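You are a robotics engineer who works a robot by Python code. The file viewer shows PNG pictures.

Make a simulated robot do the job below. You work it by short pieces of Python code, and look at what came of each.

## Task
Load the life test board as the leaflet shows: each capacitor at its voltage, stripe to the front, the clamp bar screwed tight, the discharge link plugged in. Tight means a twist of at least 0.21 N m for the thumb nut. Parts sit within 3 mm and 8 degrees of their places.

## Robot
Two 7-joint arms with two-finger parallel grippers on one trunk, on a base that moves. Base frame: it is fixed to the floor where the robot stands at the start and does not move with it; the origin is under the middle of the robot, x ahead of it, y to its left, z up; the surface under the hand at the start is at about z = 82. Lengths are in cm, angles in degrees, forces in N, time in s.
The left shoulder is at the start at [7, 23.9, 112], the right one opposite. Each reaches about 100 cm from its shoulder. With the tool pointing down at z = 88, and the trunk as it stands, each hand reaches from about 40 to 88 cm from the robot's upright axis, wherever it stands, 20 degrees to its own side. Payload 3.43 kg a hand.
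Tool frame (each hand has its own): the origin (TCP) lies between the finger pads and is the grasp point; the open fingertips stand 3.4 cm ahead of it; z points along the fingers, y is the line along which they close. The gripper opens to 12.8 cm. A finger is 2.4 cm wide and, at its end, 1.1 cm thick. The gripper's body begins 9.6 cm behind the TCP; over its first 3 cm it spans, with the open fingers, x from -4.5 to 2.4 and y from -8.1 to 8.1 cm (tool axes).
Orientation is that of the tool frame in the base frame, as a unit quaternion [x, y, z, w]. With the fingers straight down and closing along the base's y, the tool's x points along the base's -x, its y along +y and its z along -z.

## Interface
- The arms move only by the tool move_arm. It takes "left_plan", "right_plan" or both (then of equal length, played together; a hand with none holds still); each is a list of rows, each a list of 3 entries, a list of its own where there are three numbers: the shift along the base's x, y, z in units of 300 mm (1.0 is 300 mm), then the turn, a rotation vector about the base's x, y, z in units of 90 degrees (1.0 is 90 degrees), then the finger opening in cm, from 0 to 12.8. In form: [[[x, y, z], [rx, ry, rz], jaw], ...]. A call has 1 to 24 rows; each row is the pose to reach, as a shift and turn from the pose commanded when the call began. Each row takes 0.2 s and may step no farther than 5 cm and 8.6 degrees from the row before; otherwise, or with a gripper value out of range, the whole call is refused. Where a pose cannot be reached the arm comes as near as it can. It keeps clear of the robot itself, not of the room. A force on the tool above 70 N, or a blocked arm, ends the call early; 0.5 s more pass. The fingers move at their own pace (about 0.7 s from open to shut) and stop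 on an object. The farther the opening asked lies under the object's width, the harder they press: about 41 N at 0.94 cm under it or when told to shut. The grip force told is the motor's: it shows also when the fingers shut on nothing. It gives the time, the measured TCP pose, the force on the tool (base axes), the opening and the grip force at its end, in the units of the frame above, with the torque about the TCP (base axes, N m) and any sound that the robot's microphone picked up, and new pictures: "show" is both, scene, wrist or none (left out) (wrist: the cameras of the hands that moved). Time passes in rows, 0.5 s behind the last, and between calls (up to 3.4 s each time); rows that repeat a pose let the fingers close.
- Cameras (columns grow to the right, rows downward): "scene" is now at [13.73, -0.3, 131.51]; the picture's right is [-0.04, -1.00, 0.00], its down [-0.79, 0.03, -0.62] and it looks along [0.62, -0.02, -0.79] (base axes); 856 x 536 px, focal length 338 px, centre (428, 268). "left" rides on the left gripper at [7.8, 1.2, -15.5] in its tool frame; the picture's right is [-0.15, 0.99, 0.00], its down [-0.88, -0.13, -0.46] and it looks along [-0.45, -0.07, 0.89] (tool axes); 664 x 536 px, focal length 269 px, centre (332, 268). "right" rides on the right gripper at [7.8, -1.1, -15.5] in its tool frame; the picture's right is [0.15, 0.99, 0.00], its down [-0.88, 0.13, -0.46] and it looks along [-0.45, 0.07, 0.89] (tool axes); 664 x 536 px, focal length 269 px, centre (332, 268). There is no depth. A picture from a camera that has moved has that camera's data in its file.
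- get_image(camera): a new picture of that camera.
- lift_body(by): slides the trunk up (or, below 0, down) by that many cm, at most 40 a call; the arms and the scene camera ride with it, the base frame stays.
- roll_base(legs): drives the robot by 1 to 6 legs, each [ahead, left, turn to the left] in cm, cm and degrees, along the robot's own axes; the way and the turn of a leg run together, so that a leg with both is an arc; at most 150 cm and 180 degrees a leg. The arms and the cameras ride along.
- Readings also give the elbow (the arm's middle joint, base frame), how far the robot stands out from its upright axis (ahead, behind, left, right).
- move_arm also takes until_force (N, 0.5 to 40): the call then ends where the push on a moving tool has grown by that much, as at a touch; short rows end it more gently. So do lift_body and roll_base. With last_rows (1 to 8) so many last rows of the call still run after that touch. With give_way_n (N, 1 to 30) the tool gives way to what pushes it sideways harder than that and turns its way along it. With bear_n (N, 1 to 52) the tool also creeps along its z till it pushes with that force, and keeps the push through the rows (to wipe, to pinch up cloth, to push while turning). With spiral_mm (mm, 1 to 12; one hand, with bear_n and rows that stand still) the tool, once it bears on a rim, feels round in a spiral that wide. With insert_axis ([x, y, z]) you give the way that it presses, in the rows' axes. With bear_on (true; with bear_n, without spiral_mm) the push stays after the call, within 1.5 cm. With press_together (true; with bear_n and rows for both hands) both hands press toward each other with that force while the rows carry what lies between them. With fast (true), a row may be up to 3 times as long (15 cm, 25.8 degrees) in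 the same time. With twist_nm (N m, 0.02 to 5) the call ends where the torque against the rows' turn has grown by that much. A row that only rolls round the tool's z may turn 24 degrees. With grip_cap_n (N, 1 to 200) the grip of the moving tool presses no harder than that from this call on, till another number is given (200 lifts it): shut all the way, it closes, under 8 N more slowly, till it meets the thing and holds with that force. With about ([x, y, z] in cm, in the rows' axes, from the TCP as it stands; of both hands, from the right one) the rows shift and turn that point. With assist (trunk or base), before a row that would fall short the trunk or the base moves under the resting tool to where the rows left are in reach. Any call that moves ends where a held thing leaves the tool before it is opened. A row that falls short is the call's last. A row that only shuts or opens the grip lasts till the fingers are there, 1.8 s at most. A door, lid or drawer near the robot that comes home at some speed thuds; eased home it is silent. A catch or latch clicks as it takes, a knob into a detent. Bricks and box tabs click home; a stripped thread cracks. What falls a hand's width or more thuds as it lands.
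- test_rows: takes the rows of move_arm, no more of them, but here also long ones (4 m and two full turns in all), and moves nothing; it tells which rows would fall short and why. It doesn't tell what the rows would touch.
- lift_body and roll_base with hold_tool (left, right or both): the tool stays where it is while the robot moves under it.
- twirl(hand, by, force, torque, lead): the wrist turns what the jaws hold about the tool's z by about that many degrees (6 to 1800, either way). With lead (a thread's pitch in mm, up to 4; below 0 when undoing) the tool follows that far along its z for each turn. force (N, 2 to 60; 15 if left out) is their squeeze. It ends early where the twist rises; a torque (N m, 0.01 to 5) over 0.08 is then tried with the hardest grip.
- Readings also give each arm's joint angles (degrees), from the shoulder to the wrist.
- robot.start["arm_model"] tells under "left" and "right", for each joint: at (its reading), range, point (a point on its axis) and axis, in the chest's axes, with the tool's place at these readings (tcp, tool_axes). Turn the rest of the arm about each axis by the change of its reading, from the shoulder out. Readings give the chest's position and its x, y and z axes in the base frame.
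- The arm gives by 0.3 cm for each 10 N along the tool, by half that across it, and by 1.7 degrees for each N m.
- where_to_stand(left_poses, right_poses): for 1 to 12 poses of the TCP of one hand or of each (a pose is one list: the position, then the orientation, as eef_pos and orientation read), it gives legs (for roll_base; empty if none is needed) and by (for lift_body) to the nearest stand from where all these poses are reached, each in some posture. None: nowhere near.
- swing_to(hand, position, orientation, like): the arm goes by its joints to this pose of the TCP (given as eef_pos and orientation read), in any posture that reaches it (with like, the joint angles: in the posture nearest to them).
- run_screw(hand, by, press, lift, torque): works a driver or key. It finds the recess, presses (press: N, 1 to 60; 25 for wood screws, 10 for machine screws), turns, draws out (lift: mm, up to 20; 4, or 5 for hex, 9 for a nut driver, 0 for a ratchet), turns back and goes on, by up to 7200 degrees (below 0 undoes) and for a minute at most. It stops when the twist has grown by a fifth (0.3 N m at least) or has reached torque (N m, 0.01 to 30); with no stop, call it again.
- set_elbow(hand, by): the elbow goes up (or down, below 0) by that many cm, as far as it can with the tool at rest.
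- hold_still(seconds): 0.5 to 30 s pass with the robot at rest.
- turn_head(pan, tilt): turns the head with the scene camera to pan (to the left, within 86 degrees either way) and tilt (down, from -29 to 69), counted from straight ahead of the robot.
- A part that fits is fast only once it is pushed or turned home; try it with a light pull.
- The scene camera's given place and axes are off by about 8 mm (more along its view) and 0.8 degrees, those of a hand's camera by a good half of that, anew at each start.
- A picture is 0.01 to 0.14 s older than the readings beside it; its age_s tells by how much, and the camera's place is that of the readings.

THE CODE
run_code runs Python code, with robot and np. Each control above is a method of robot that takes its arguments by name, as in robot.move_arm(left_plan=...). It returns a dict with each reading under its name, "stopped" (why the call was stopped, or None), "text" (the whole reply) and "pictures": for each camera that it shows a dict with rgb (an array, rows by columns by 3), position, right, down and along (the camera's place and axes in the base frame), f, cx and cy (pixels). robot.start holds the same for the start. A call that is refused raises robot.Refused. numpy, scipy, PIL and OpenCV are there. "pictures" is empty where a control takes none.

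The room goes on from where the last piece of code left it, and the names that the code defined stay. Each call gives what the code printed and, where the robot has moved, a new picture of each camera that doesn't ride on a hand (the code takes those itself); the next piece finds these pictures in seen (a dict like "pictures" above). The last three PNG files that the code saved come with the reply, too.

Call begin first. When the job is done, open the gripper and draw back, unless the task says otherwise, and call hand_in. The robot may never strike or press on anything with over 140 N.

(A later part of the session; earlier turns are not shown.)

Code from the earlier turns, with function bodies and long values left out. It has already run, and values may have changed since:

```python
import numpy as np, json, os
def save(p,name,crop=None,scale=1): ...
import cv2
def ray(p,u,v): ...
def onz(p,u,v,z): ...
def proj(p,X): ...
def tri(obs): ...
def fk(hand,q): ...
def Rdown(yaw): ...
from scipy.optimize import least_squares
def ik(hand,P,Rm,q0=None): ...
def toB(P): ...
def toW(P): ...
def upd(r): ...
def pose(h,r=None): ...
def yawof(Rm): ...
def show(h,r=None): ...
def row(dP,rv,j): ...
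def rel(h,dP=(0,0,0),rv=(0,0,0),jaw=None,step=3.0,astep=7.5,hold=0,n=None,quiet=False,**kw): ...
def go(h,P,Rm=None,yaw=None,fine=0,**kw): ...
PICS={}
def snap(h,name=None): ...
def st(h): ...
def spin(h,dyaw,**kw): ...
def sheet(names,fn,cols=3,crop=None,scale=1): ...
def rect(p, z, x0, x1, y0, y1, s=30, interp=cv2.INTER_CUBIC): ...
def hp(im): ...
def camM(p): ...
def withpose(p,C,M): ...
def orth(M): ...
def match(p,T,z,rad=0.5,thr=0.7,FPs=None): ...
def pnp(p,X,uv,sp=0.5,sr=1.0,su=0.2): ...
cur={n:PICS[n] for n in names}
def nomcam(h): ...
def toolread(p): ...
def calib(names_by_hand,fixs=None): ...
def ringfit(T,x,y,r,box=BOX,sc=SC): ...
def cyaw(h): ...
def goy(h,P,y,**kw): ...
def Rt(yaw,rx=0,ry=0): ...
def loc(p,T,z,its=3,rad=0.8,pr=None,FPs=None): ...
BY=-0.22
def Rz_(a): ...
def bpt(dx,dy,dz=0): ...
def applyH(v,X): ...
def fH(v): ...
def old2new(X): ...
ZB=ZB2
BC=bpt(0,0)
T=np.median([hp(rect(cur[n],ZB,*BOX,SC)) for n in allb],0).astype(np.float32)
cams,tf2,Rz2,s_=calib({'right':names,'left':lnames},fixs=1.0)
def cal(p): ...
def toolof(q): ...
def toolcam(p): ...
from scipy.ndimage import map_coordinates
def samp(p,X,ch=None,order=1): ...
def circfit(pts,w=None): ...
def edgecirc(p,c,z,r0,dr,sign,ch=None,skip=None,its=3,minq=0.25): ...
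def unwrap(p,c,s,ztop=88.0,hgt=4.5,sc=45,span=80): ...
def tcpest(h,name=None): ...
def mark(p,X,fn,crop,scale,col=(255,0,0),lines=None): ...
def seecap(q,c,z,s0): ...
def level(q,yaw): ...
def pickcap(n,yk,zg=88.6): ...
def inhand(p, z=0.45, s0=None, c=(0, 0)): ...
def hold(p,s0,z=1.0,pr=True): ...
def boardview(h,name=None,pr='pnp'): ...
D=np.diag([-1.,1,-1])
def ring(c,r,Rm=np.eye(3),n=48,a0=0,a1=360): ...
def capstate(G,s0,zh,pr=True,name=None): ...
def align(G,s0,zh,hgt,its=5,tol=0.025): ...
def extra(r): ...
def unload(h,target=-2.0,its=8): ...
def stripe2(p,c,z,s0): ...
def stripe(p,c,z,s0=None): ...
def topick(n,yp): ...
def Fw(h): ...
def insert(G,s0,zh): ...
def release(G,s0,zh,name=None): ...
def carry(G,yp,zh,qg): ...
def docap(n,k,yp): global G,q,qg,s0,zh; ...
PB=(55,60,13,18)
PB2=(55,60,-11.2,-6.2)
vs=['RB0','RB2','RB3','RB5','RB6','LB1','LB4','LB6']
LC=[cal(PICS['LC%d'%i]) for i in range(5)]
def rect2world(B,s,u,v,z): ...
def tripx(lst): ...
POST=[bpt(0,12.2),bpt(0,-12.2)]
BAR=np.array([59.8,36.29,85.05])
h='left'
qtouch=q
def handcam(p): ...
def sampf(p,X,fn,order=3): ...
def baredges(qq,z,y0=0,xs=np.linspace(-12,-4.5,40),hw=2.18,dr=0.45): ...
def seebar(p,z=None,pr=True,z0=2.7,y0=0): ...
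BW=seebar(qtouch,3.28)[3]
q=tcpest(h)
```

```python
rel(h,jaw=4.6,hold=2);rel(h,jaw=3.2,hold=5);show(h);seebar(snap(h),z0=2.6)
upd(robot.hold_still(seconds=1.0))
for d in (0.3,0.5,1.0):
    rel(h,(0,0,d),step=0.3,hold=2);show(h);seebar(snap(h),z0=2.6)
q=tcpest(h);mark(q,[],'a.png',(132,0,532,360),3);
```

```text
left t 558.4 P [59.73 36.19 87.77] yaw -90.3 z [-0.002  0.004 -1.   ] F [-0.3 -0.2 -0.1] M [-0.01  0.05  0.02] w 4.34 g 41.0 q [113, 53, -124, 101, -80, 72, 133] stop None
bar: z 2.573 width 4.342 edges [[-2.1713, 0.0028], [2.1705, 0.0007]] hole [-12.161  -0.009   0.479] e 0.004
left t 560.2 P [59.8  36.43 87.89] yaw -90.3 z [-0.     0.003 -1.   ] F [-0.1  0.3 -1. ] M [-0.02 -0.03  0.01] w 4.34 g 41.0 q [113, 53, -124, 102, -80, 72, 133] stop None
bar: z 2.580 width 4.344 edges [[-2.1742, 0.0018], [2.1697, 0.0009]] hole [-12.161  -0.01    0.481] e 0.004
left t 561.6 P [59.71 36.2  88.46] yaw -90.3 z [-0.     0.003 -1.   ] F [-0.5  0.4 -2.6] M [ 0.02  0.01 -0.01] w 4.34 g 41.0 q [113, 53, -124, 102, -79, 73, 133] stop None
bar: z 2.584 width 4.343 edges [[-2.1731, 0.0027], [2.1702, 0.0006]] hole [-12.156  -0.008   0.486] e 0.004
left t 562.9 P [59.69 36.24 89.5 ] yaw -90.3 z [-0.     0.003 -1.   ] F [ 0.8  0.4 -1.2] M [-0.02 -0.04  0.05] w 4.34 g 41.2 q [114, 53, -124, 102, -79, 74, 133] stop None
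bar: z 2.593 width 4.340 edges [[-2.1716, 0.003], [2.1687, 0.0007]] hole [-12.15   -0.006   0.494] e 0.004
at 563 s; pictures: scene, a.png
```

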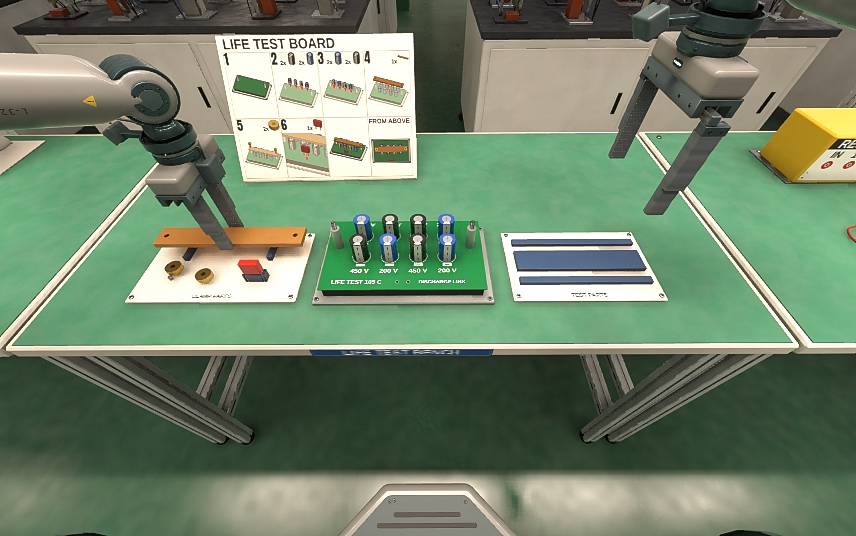

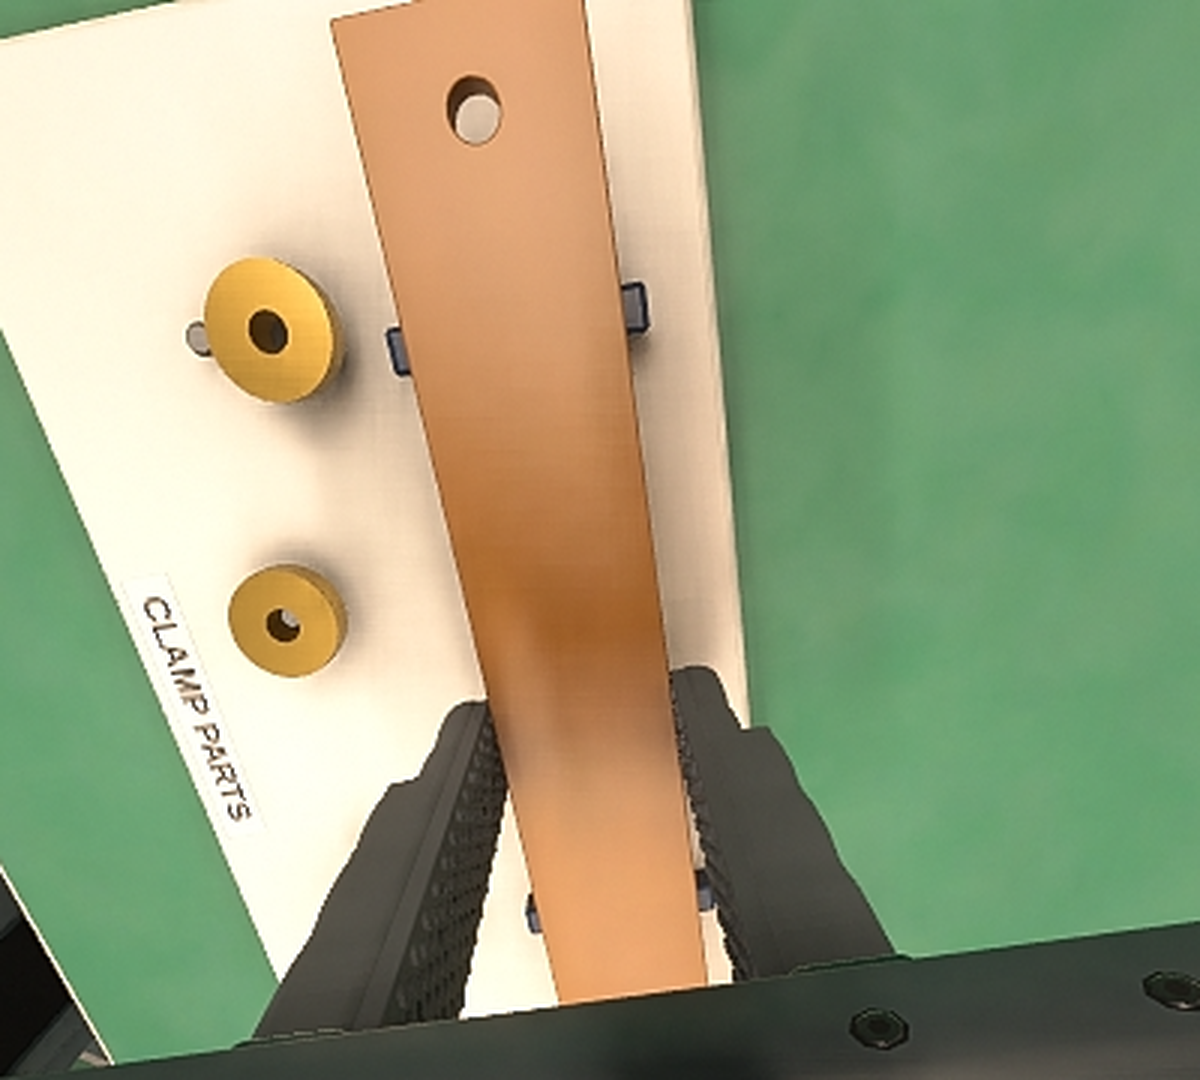

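```python
rel(h,(0,0,9),step=1.5)
go(h,[BC[0],BC[1],98.5],yaw=270+BY,step=2.0,hold=1);show(h)
go('right',[57.5,-19.5,98],yaw=-90,hold=1);show('right')
ZH=2.7;ZS=91.88
def barstate(pr=True,name=None):
    q=boardview('left',name,pr='pnp' if pr else None);zz,E,v,w=seebar(q,ZH,pr=False);sl=E[:,1].mean();Rc=q['Rt']@D
    HL=q['Pt']+Rc@[v[0],v[1],-ZH-0.8];HR=q['Pt']+Rc@[v[0]+24.4,v[1]+24.4*sl,-ZH-0.8]
    eL=HL-POST[0];eR=HR-POST[1];eL[2]=HL[2]-ZS;eR[2]=HR[2]-ZS
    if pr: print('holeL',eL.round(3),'holeR',eR.round(3),'inhand',v.round(3),'w %.3f sl %.4f'%(w,sl))
    return q,eL,eR
def barmove(eL,eR,hgt,**kw):
    d=-(eL+eR)/2+[0,0,hgt];rv=np.array([-np.degrees((eL[2]-eR[2])/24.4),0,np.degrees((eL[0]-eR[0])/24.4)])
    return d,rv
q,eL,eR=barstate();d,rv=barmove(eL,eR,0.5);rv[1]=level(q,yawof(q['Rt']))[1];print(d,rv)
r=rel(h,d,rv,step=0.7,hold=2,until_force=4);show(h)
q,eL,eR=barstate()
qr=boardview('right')
sheet([mark(q,[POST[0]+[0,0,ZS-ZB]],None,(132,0,532,360),2),mark(qr,[POST[1]+[0,0,ZS-ZB]],None,(132,0,532,360),2)],'a.png',cols=2)
```

```text
left t 569.6 P [57.2   3.34 98.1 ] yaw -90.1 z [ 0.008 -0.003 -1.   ] F [-0.5  0.5 -1.9] M [-0.02  0.03 -0.01] w 4.34 g 40.9 q [118, 18, -114, 100, -66, 72, 163] stop None
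right t 572.0 P [ 57.8  -18.98  97.92] yaw -90.0 z [ 0.002 -0.001 -1.   ] F [ 0.7 -0.2 -0.5] M [ 0.02 -0.    0.  ] w 12.82 g 0.0 q [100, 39, -90, 106, -81, 94, -23] stop None
pnp 12 0.06
  tool by board [57.26  3.43 98.19] yaw -90.22 [ 0.007 -0.001] vs readings [-0.08  0.13 -0.06]
holeL [-0.289  0.059  2.792] holeR [-0.235  0.058  2.822] inhand [-12.171  -0.011   0.495] w 4.393 sl 0.0023
[ 0.262 -0.058 -2.307] [ 0.072  0.374 -0.127]
left t 574.3 P [57.62  3.33 96.14] yaw -90.2 z [-0.004 -0.002 -1.   ] F [ 0.8 -0.2 -2.1] M [-0.04  0.01 -0.01] w 4.34 g 41.3 q [116, 17, -114, 100, -67, 71, 163] stop None
pnp 11 0.05
  tool by board [57.66  3.32 96.08] yaw -90.24 [-0.003  0.   ] vs readings [-0.02  0.01 -0.09]
holeL [ 0.074 -0.037  0.705] holeR [ 0.125 -0.037  0.697] inhand [-12.178  -0.017   0.485] w 4.395 sl 0.0024
pnp 4 0.02
  tool by board [ 57.8  -19.02  97.98] yaw -90.05 [-0.001  0.002] vs readings [ 0.09  0.03 -0.  ]
at 574 s; pictures: scene, a.png
```

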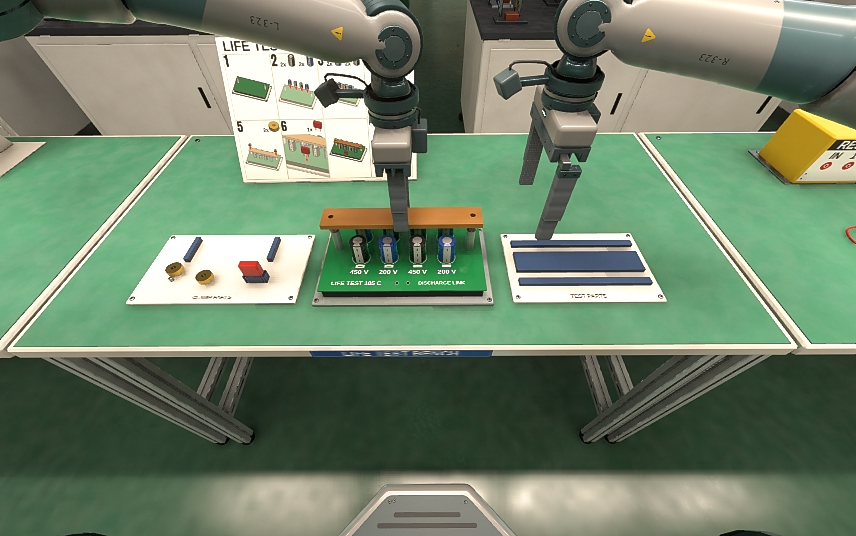

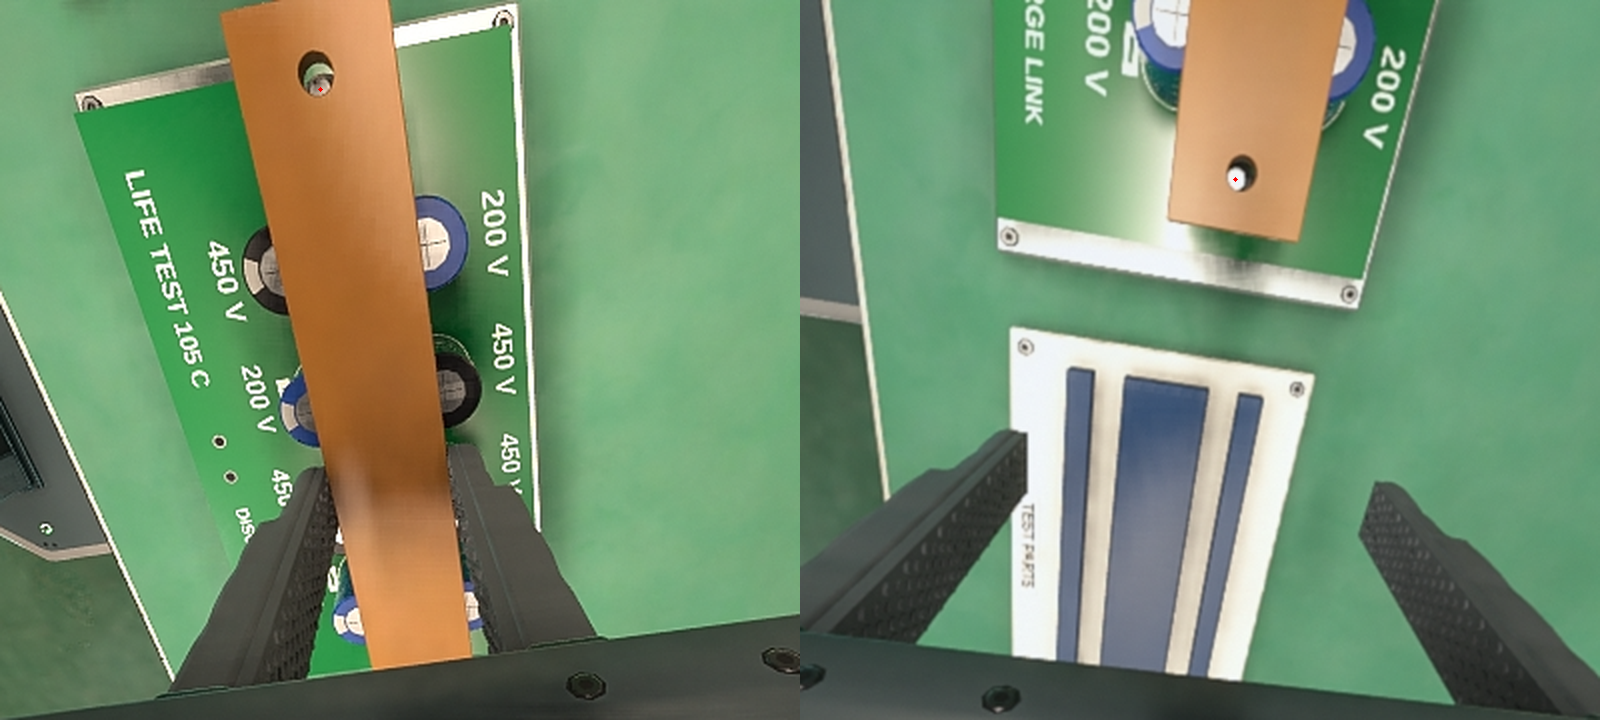

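```python
def rhole(zt):
    p=snap('right');qq=loc(cal(p),T,ZB,rad=0.5) or cal(p)
    v,e=edgecirc(qq,POST[1],zt,0.48,0.25,1,ch=2,its=3);v2,e2=edgecirc(qq,POST[1],zt,0.48,0.25,1,ch=0,its=3)
    return qq,(v2[:2]-POST[1][:2]).round(3),round(v2[2],3)
for i in range(14):
    q,eL,eR=barstate(pr=False);F,M=Fw(h);hb=(eL[2]+eR[2])/2
    qq,dR,rr=rhole(ZS+eR[2]+0.8)
    print('L',eL.round(3),'R',eR.round(3),'Rcam',dR,rr,'F',F.round(1),'M',M.round(2))
    if F[2]>1.5 or hb<-0.45: break
    d,rv=barmove(eL,eR,0);err=max(np.hypot(*eL[:2]),np.hypot(*eR[:2]))
    d[:2]*=0.6;rv[0]=0;rv[2]*=0.7
    d[2]=-0.15 if (hb>0.3 or err<0.065 or hb<-0.05) else 0
    if hb<-0.05: d[:2]=0;rv[:]=0
    rel(h,d,rv,hold=3)
sheet([mark(q,[],None,(220,0,370,130),5),mark(qq,[],None,(280,20,430,150),5)],'a.png',cols=2)
```

```text
L [ 0.073 -0.037  0.705] R [ 0.128 -0.037  0.697] Rcam [ 0.112 -0.006] 0.478 F [ 0.8 -0.2 -2.1] M [-0.04  0.01 -0.01]
L [-0.002  0.022  0.562] R [0.046 0.022 0.548] Rcam [0.035 0.063] 0.475 F [-0.6 -0.5 -1.7] M [ 0.01  0.   -0.03]
L [0.02  0.081 0.372] R [0.055 0.081 0.362] Rcam [0.054 0.116] 0.479 F [-0.6 -0.2 -1.4] M [ 0.04 -0.01  0.02]
L [-0.074  0.03   0.213] R [-0.027  0.03   0.218] Rcam [-0.041  0.037] 0.487 F [ 0.6 -0.  -1.6] M [ 0.02 -0.    0.04]
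L [-0.074  0.026  0.221] R [-0.029  0.026  0.228] Rcam [-0.037  0.028] 0.488 F [ 0.6 -0.3 -1.4] M [ 0.01  0.   -0.01]
L [0.139 0.008 0.233] R [-0.021  0.01   0.22 ] Rcam [-0.037  0.023] 0.483 F [ 0.4 -0.3 -1.8] M [-0.01  0.03 -0.01]
L [0.043 0.049 0.304] R [0.098 0.048 0.247] Rcam [0.103 0.088] 0.474 F [ 0.5  0.8 -0.7] M [-0.05  0.01  0.01]
L [-0.021 -0.081  0.276] R [ 0.033 -0.081  0.251] Rcam [-0.005 -0.065] 0.47 F [-0.3  0.1 -1.1] M [-0.01  0.04 -0.03]
L [-0.114 -0.028  0.27 ] R [-0.061 -0.028  0.232] Rcam [-0.069 -0.017] 0.476 F [ 0.1 -0.2 -2.2] M [-0.03 -0.02  0.  ]
L [ 0.089 -0.055  0.284] R [-0.031 -0.054  0.218] Rcam [-0.049 -0.039] 0.473 F [-0.4  0.8 -1.3] M [-0.02  0.   -0.03]
L [0.02  0.001 0.291] R [-0.101  0.002  0.23 ] Rcam [-0.103  0.016] 0.48 F [ 0.3 -0.  -2.3] M [ 0.    0.   -0.01]
L [-0.077  0.049  0.353] R [0.017 0.049 0.264] Rcam [0.015 0.076] 0.476 F [ 0.3  0.7 -2.5] M [-0.02  0.    0.02]
L [-0.052  0.087  0.202] R [0.043 0.087 0.128] Rcam [0.017 0.11 ] 0.48 F [ 0.4  0.3 -2.2] M [ 0.01 -0.02  0.  ]
L [ 0.077 -0.02   0.229] R [-0.044 -0.019  0.124] Rcam [-0.051 -0.003] 0.479 F [ 0.9 -0.1 -1.7] M [ 0.01 -0.01 -0.01]
at 587 s; pictures: scene, a.png
```

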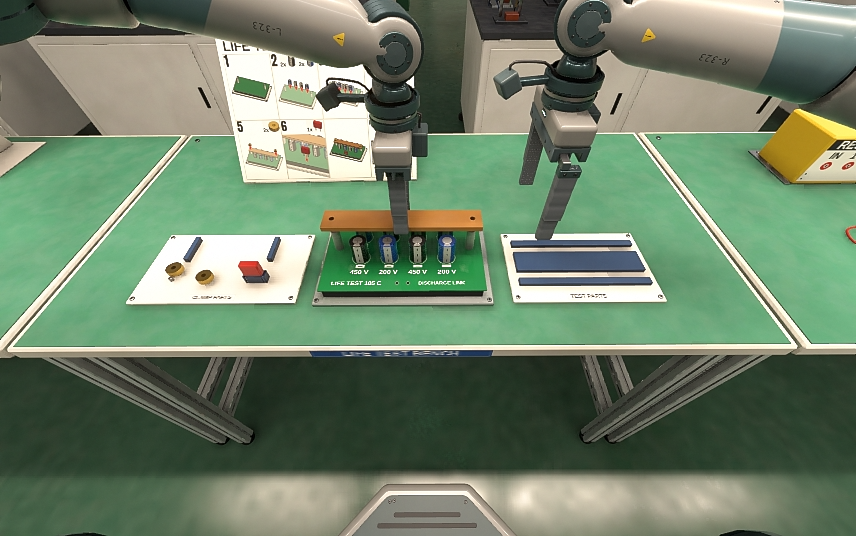

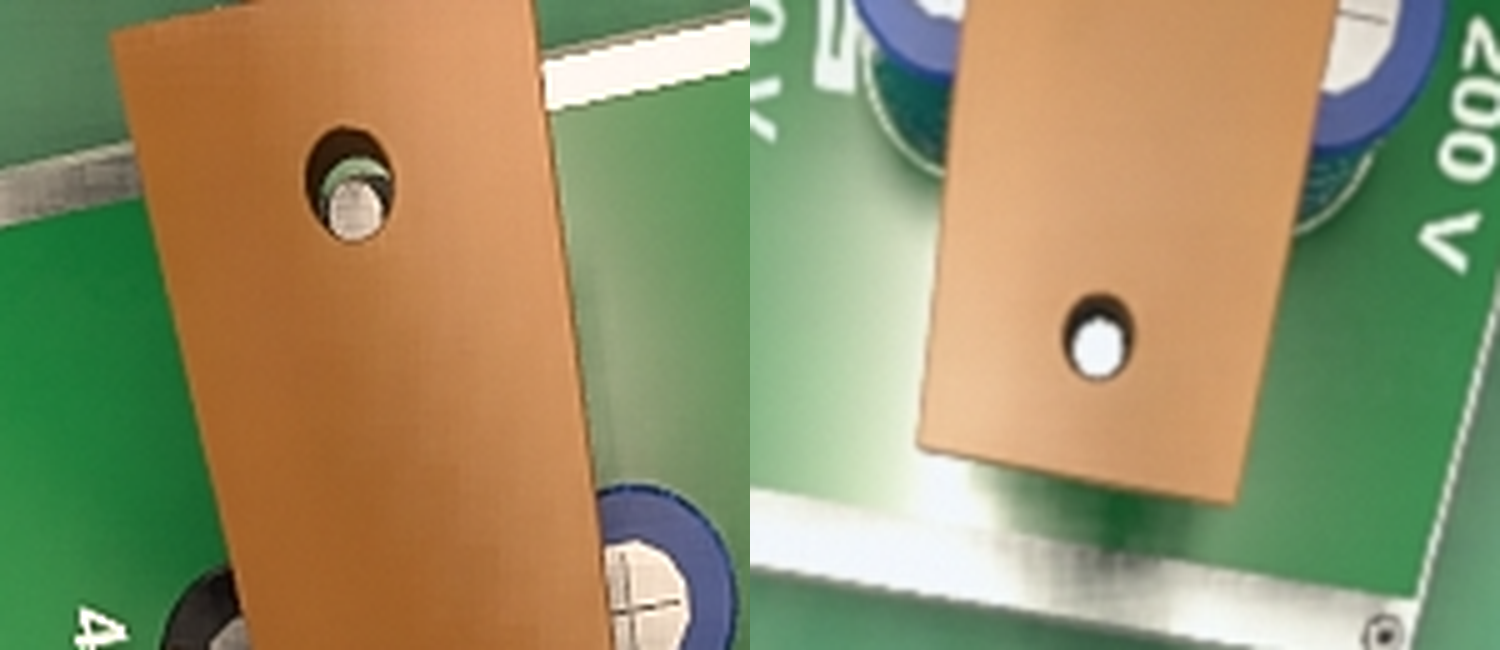

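```python
for i in range(18):
    q,eL,eR=barstate(pr=False);F,M=Fw(h);hb=(eL[2]+eR[2])/2
    print('L',eL.round(3),'R',eR.round(3),'F',F.round(1),'M',M.round(2),'z %.2f'%seebar(q,pr=False)[0])
    if F[2]>2.0 or abs(M[0])>0.25: break
    d,rv=barmove(eL,eR,0);d[:2]*=0.3;rv[:]=0;d[2]=-0.13 if hb>-0.4 or hb<-1.3 else -0.25
    if hb<-0.15: d[:2]=np.where(np.abs(F[:2])>1.5,F[:2]*0.015,0)
    rel(h,d,rv,hold=3)
qq=snap('right')
sheet([mark(q,[],None,(220,0,370,130),5),mark(qq,[],None,(280,20,430,150),5)],'a.png',cols=2)
```

```text
L [ 0.073 -0.026  0.234] R [-0.052 -0.025  0.125] F [-0.  -0.2 -2.5] M [0.03 0.02 0.  ] z 2.48
L [0.087 0.019 0.082] R [-0.042  0.02  -0.017] F [-0.3  0.7 -1.3] M [ 0.   -0.01 -0.01] z 2.48
L [ 0.012 -0.004 -0.005] R [-0.104 -0.003 -0.085] F [ 0.6  0.4 -1. ] M [ 0.   -0.01 -0.03] z 2.48
L [ 0.056 -0.162 -0.156] R [-0.036 -0.162 -0.249] F [-0.7  0.6 -1.4] M [-0.02 -0.04 -0.01] z 2.48
L [ 0.048 -0.015 -0.303] R [-0.073 -0.015 -0.396] F [-0.  -0.2 -2.5] M [ 0.04 -0.01  0.03] z 2.48
L [ 0.06   0.013 -0.348] R [-0.067  0.014 -0.463] F [ 0.7  0.1 -1.1] M [ 0.04 -0.02  0.01] z 2.48
L [-0.02   0.068 -0.618] R [-0.071  0.068 -0.686] F [ 0.  -0.4 -1. ] M [-0.01 -0.01  0.01] z 2.49
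L [-0.079  0.012 -0.865] R [-0.078  0.012 -0.945] F [ 2.  -0.2 -1. ] M [-0.02 -0.04  0.09] z 2.48
L [-0.032 -0.021 -1.137] R [-0.055 -0.02  -1.202] F [-0.3 -0.2 -2.2] M [-0.02 -0.01  0.04] z 2.48
L [-0.008 -0.001 -1.443] R [-0.073 -0.    -1.561] F [ 1.7 -0.2 -1.5] M [ 0.04 -0.02 -0.02] z 2.48
L [ 0.059 -0.076 -1.442] R [ 0.014 -0.076 -1.579] F [-0.3  1.2  2.9] M [0.05 0.08 0.03] z 2.47
at 596 s; pictures: scene, a.png
```

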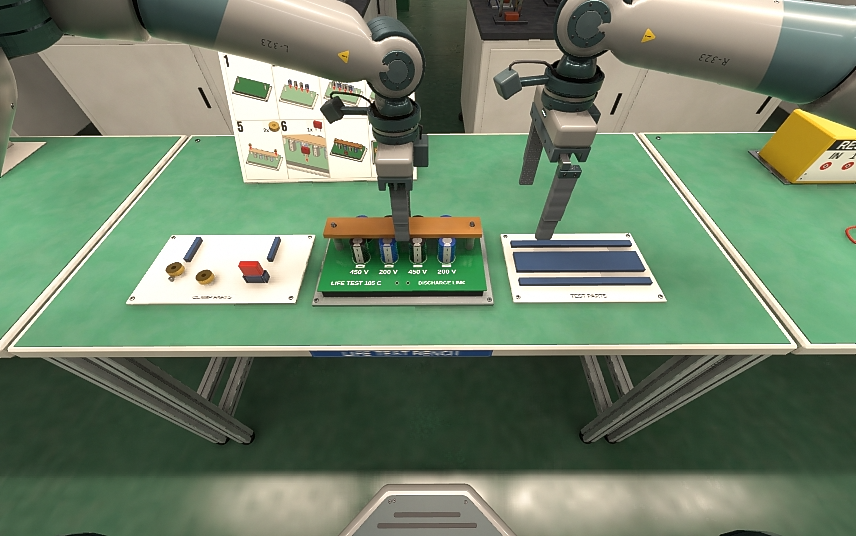

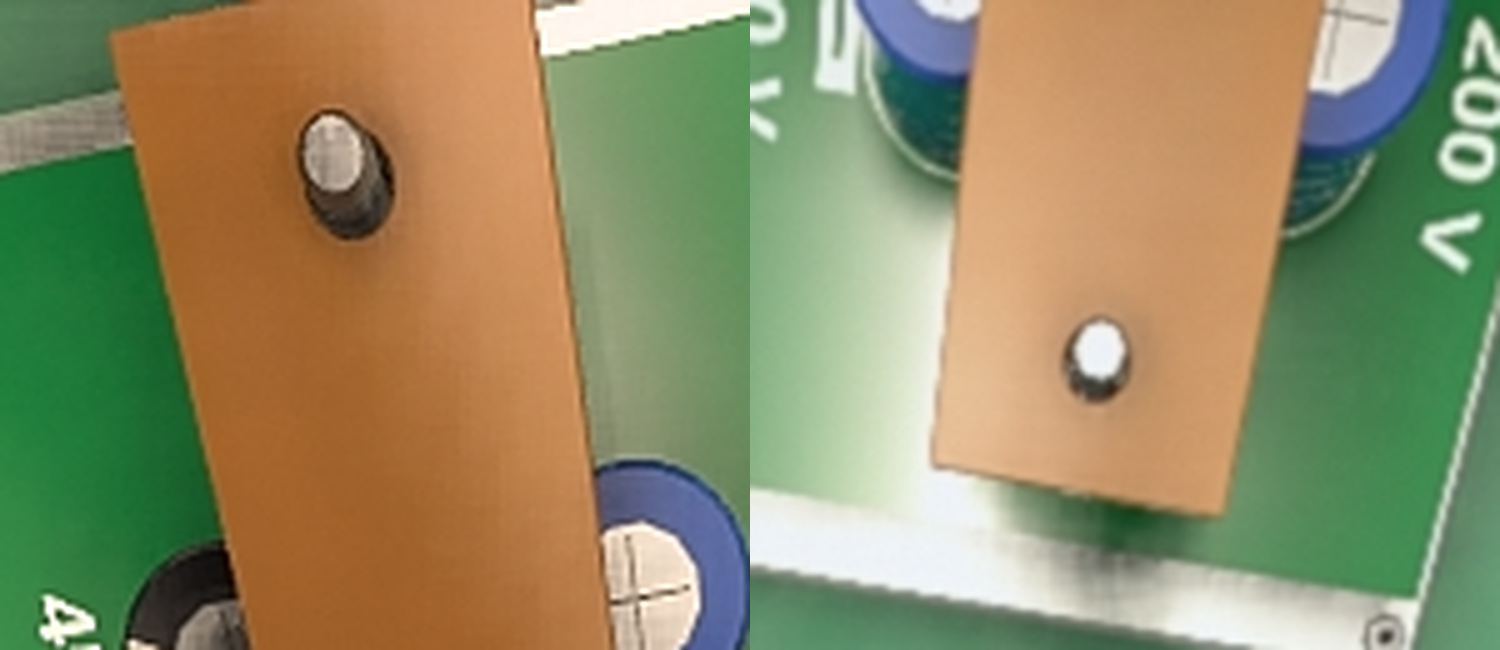

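```python
rel(h,(0,0,0.08),hold=1)
rel(h,jaw=5.6,hold=3);show(h)
rel(h,(0,0,1.5),step=0.5,hold=1);show(h)
def barworld(q,z0=91.0):
    # bar top height from its 4.4 cm width, left and right parts
    out=[]
    for y0,y1 in ((9,14),(-7.5,-2.5)):
        z=z0
        try:
            for it in range(3):
                ys_=np.linspace(y0,y1,30);es=[]
                for sg in (-1,1):
                    xx=BC[0]+sg*2.2+np.linspace(-.4,.4,81);X=np.stack(np.broadcast_arrays(xx[None],ys_[:,None],z),-1)
                    uv=proj(q,X);assert uv[...,1].min()>0 and uv[...,1].max()<330
                    g=sampf(q,X,lambda im:im[...,0]-im[...,2]*0.5-im[...,1]*0.5);d=cv2.GaussianBlur(-sg*np.gradient(g,axis=1),(0,0),sigmaX=3,sigmaY=0.1)
                    es.append(np.median(xx[d.argmax(1)]))
                z=q['position'][2]-(q['position'][2]-z)*4.4/(es[1]-es[0])
            out.append((round(z,3),round(np.mean(es),3)))
        except AssertionError: out.append(None)
    return out
q=boardview(h);print(barworld(q))
rel(h,(0,0,4),jaw=12.8,step=1.5,hold=2);q2=boardview(h);print(barworld(q2))
qr=boardview('right')
sheet([mark(q,[],None,(132,0,532,360),2),mark(qr,[],None,(132,0,532,360),2)],'a.png',cols=2)
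save(snap('scene'),'b.png',(305,190,505,310),8)
```

```text
left t 597.8 P [57.64  3.31 93.91] yaw -90.5 z [-0.004 -0.005 -1.   ] F [-0.6 -0.2 -0.1] M [-0.01 -0.03  0.02] w 5.63 g 0.0 q [114, 17, -115, 100, -69, 69, 164] stop None
left t 598.9 P [57.65  3.43 95.21] yaw -90.5 z [-0.004 -0.005 -1.   ] F [-0.2  0.7 -0.3] M [-0.01  0.01  0.01] w 5.63 g 0.1 q [115, 18, -115, 100, -68, 70, 163] stop None
pnp 11 0.05
  tool by board [57.65  3.43 95.24] yaw -90.47 [-0.006 -0.003] vs readings [-0.06  0.03  0.05]
[(np.float64(91.18), np.float64(57.659)), None]
pnp 18 0.05
  tool by board [57.59  3.35 99.13] yaw -90.40 [ 0.002 -0.003] vs readings [-0.03 -0.    0.08]
[(np.float64(91.215), np.float64(57.659)), (np.float64(91.242), np.float64(57.549))]
pnp 4 0.02
  tool by board [ 57.78 -19.    97.99] yaw -90.06 [0.    0.001] vs readings [0.07 0.04 0.01]
at 600 s; pictures: scene, a.png, b.png
```

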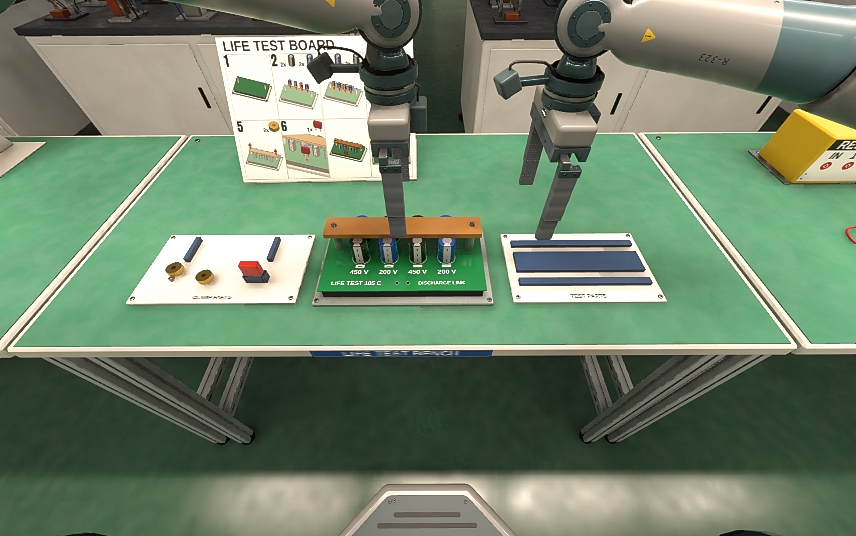

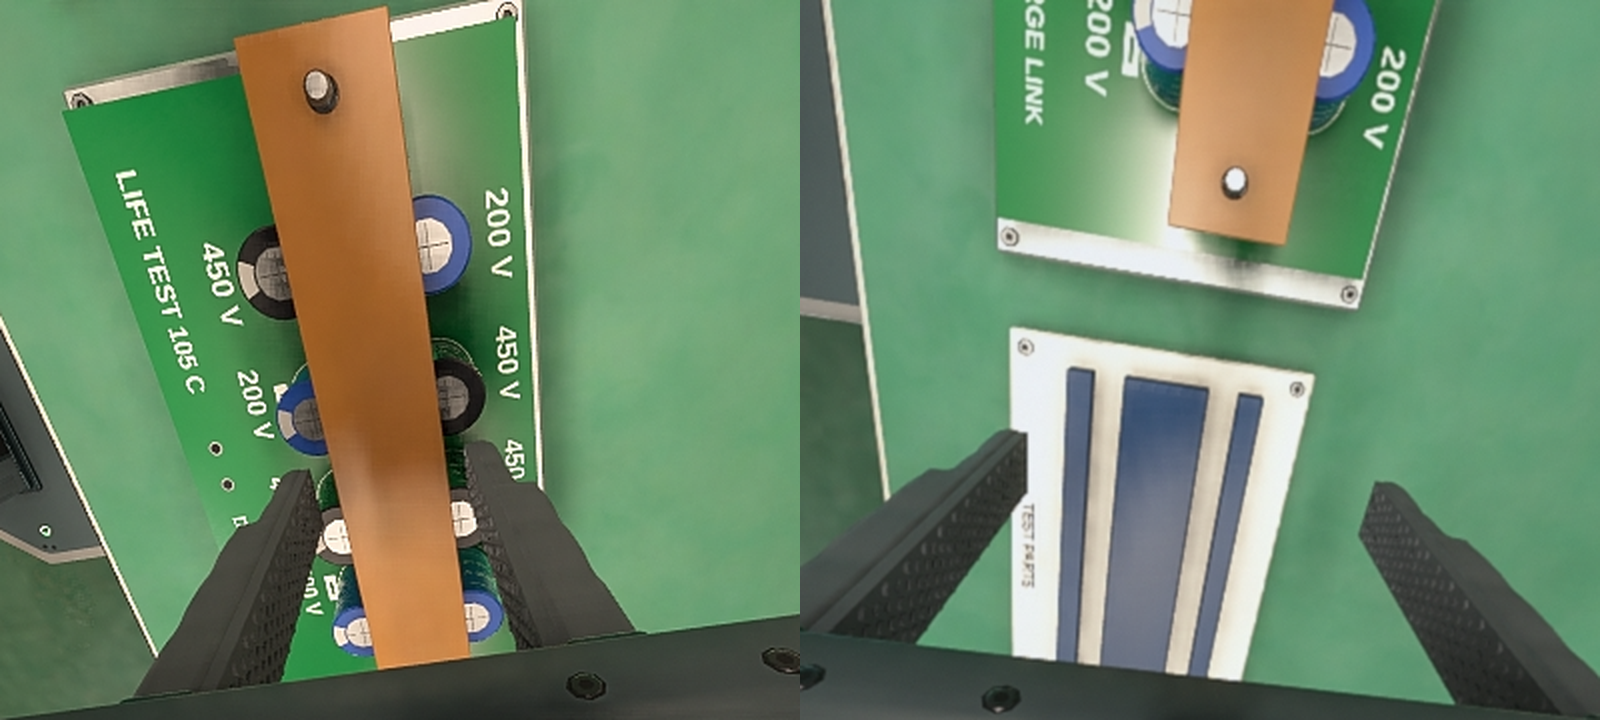

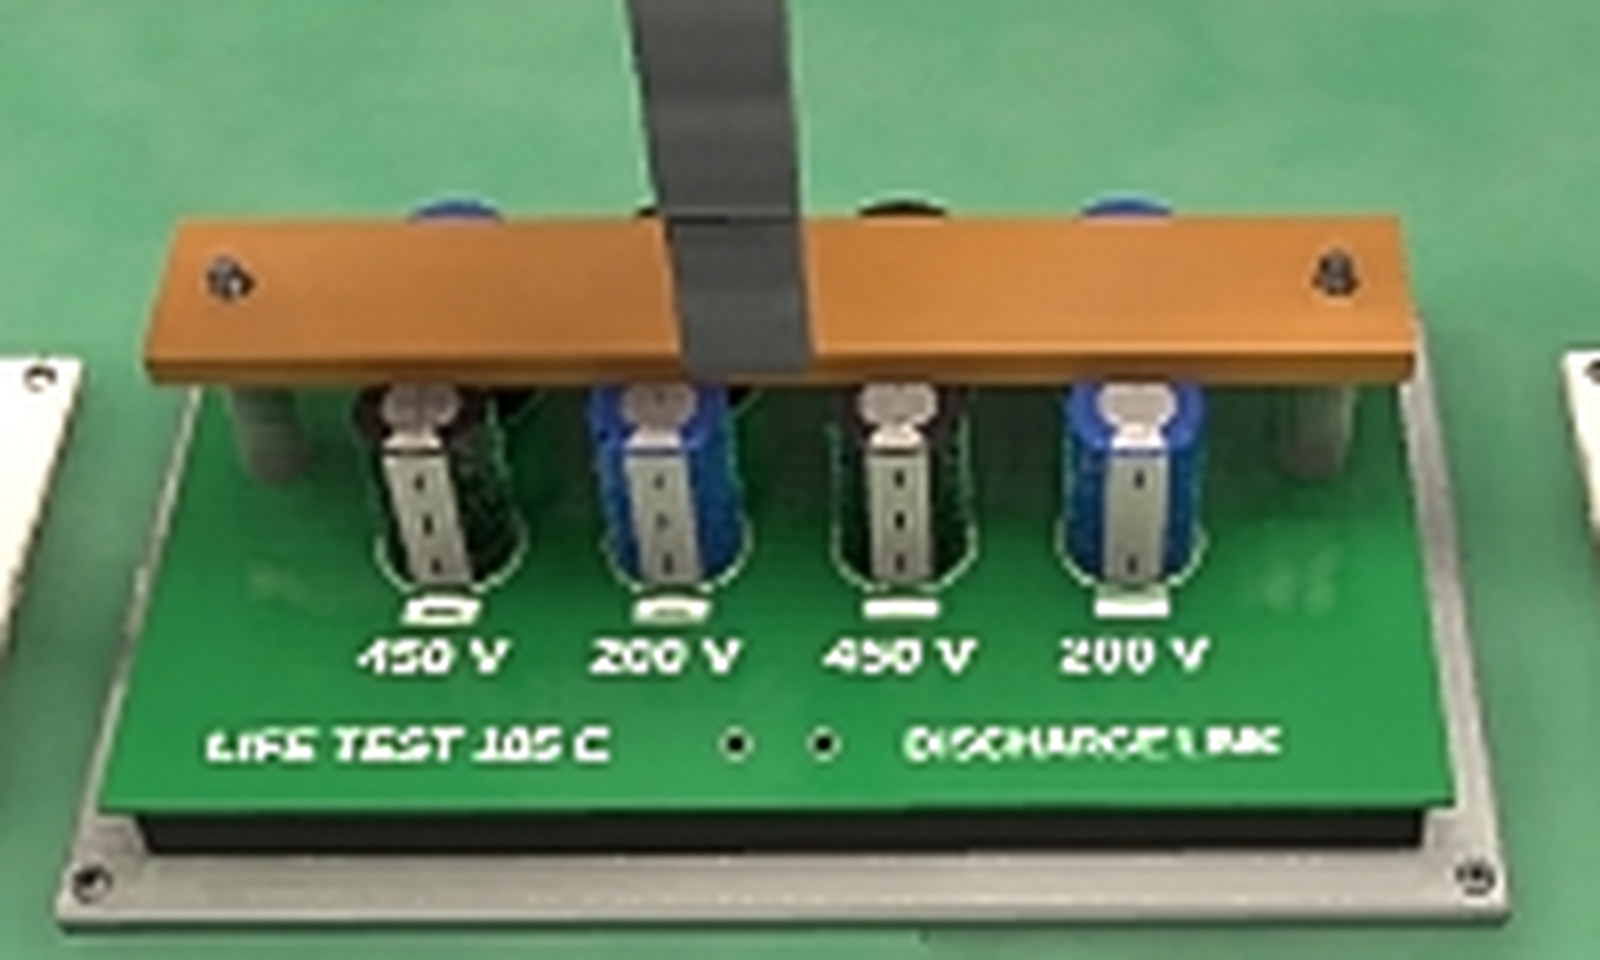

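```python
go('right',[56,-36,104],yaw=-90)
NUT=[np.array([52.277,39.727,84.34]),np.array([54.166,46.095,84.34])]
rel(h,(0,0,1))
go(h,[NUT[0][0],NUT[0][1],100],jaw=4.4)
goy(h,[NUT[0][0],NUT[0][1],90],180,step=2,hold=1);show(h)
def seenut(q,c,z,pr=True):
    v,e=edgecirc(q,c,z,0.41,0.3,1,ch=0,its=4);v2,e2=edgecirc(q,v,z,1.425,0.15,0,ch=2,its=2)
    if pr: print('hole',v.round(3),'e %.3f'%e,'rim',v2.round(3),'e %.3f'%e2)
    return v,v2
q=tcpest(h);v,v2=seenut(q,NUT[0],84.34);print(q['Pt'])
mark(q,np.r_[ring([*v[:2],84.34],v[2],n=12),ring([*v2[:2],84.34],v2[2],n=24)],'a.png',(260,160,400,300),7);
```

```text
left t 609.5 P [52.09 39.73 89.9 ] yaw 180.0 z [-0.001 -0.006 -1.   ] F [-0.5 -0.4 -0.2] M [-0.02 -0.01  0.01] w 4.41 g 0.0 q [115, 65, -119, 114, -83, 80, 46] stop None
hole [52.486 39.757  0.248] e 0.017 rim [52.297 39.752  1.382] e 0.008
[52.082 39.695 89.919]
at 609 s; pictures: scene, a.png
```

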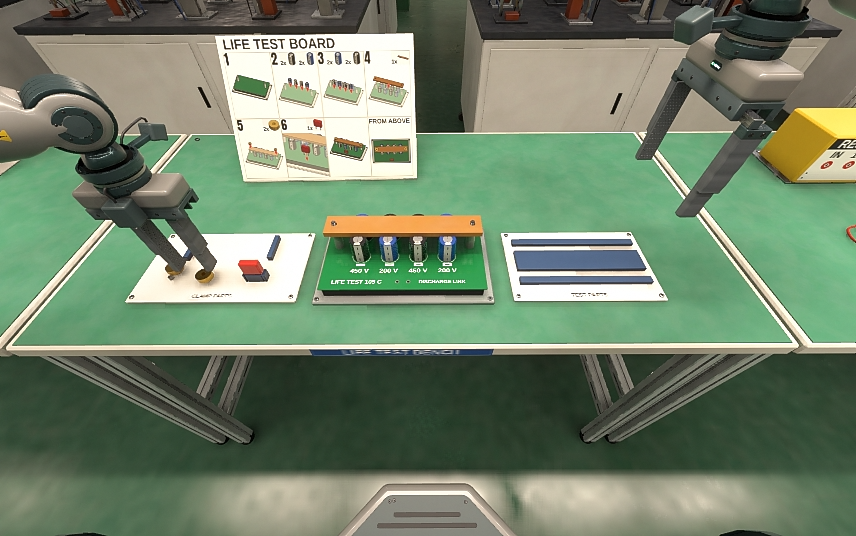

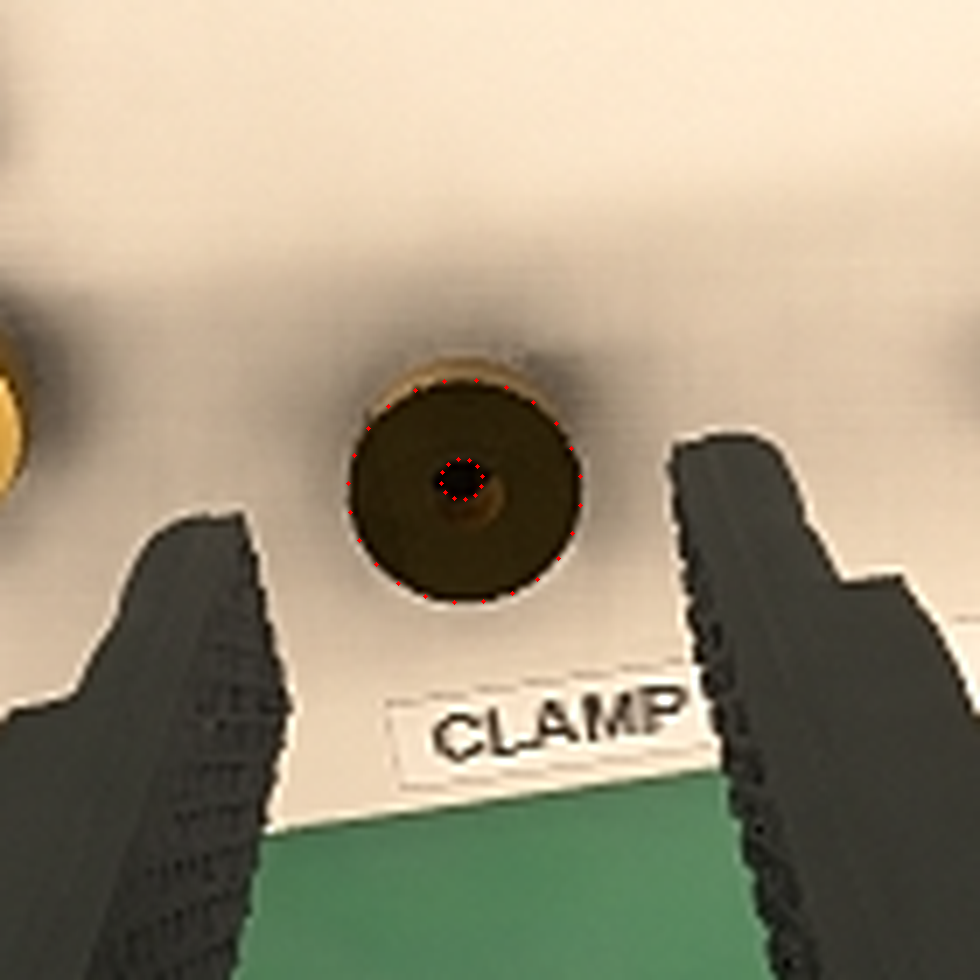

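```python
def nutrim(q,c,z,dr=0.25):
    v,e=edgecirc(q,c,z,1.39,dr,0,ch=None,its=3);return v,e
def picknut(N,yaw):
    for zt in (88.3,86.65,86.65,86.65,86.65):
        q=tcpest(h);v,e=nutrim(q,N,84.34);d=np.r_[v[:2],zt]-q['Pt'];print('nut',v.round(3),'e %.3f'%e,'d',d.round(3))
        assert np.linalg.norm(v[:2]-N[:2])<0.3
        if zt<87 and np.linalg.norm(d[:2])<0.07 and abs(d[2])<0.1: break
        rv=level(q,yaw)
        if np.linalg.norm(rv)<0.3: rv*=0
        if np.linalg.norm(d)<0.2: d*=0.7
        r=rel(h,d,rv,step=0.6,hold=2,until_force=5);assert not r['stopped']
    rel(h,jaw=3.1,hold=2);rel(h,jaw=1.9,hold=5);show(h)
    upd(robot.hold_still(seconds=1.0))
    q=tcpest(h);zh=q['Pt'][2]-84.34;v,e=nutrim(handcam(q),(0,0),-zh);print('in hand',v,e,'zh',zh,'tilt',q['Rt'][:2,2])
    return q,zh,v
qn,zn,vn=picknut(NUT[0],180)
rel(h,(0,0,0.5),step=0.25,hold=2);show(h)
rel(h,(0,0,1.5),step=0.4,hold=2);show(h)
q=tcpest(h);v,e=nutrim(handcam(q),(0,0),-zn);print(v,e)
sheet([mark(handcam(k),ring([*vv[:2],-zn],vv[2],n=24),None,(260,160,400,300),6) for k,vv in ((qn,vn),(q,v))],'a.png',cols=2)
```

```text
nut [52.295 39.753  1.381] e 0.008 d [ 0.213  0.058 -1.619]
nut [52.332 39.673  1.387] e 0.008 d [-0.146  0.025 -1.856]
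nut [52.325 39.718  1.397] e 0.004 d [-0.105 -0.002 -0.127]
nut [52.311 39.74   1.385] e 0.005 d [0.044 0.053 0.146]
nut [52.322 39.697  1.39 ] e 0.005 d [ 0.045 -0.057  0.004]
left t 617.1 P [52.24 39.78 86.68] yaw 180.0 z [-0.004  0.003 -1.   ] F [-0.  -0.2 -0.1] M [-0.01  0.02 -0.03] w 2.65 g 30.4 q [112, 65, -122, 114, -86, 76, 46] stop None
in hand [ 0.051 -0.002  1.388] 0.004746505205022622 zh 2.302648431261133 tilt [-0.004  0.003]
left t 619.0 P [52.37 39.87 87.09] yaw 180.0 z [-0.004  0.003 -1.   ] F [ 0.7  0.1 -1. ] M [ 0.01 -0.01 -0.01] w 2.65 g 30.7 q [113, 65, -121, 114, -86, 77, 46] stop None
left t 620.4 P [52.3  39.85 88.65] yaw 180.0 z [-0.004  0.003 -1.   ] F [-0.3 -0.4  0. ] M [ 0.    0.02 -0.02] w 2.65 g 30.7 q [114, 65, -120, 114, -84, 78, 46] stop None
[ 0.051 -0.002  1.384] 0.004428202434556439
at 620 s; pictures: scene, a.png
```

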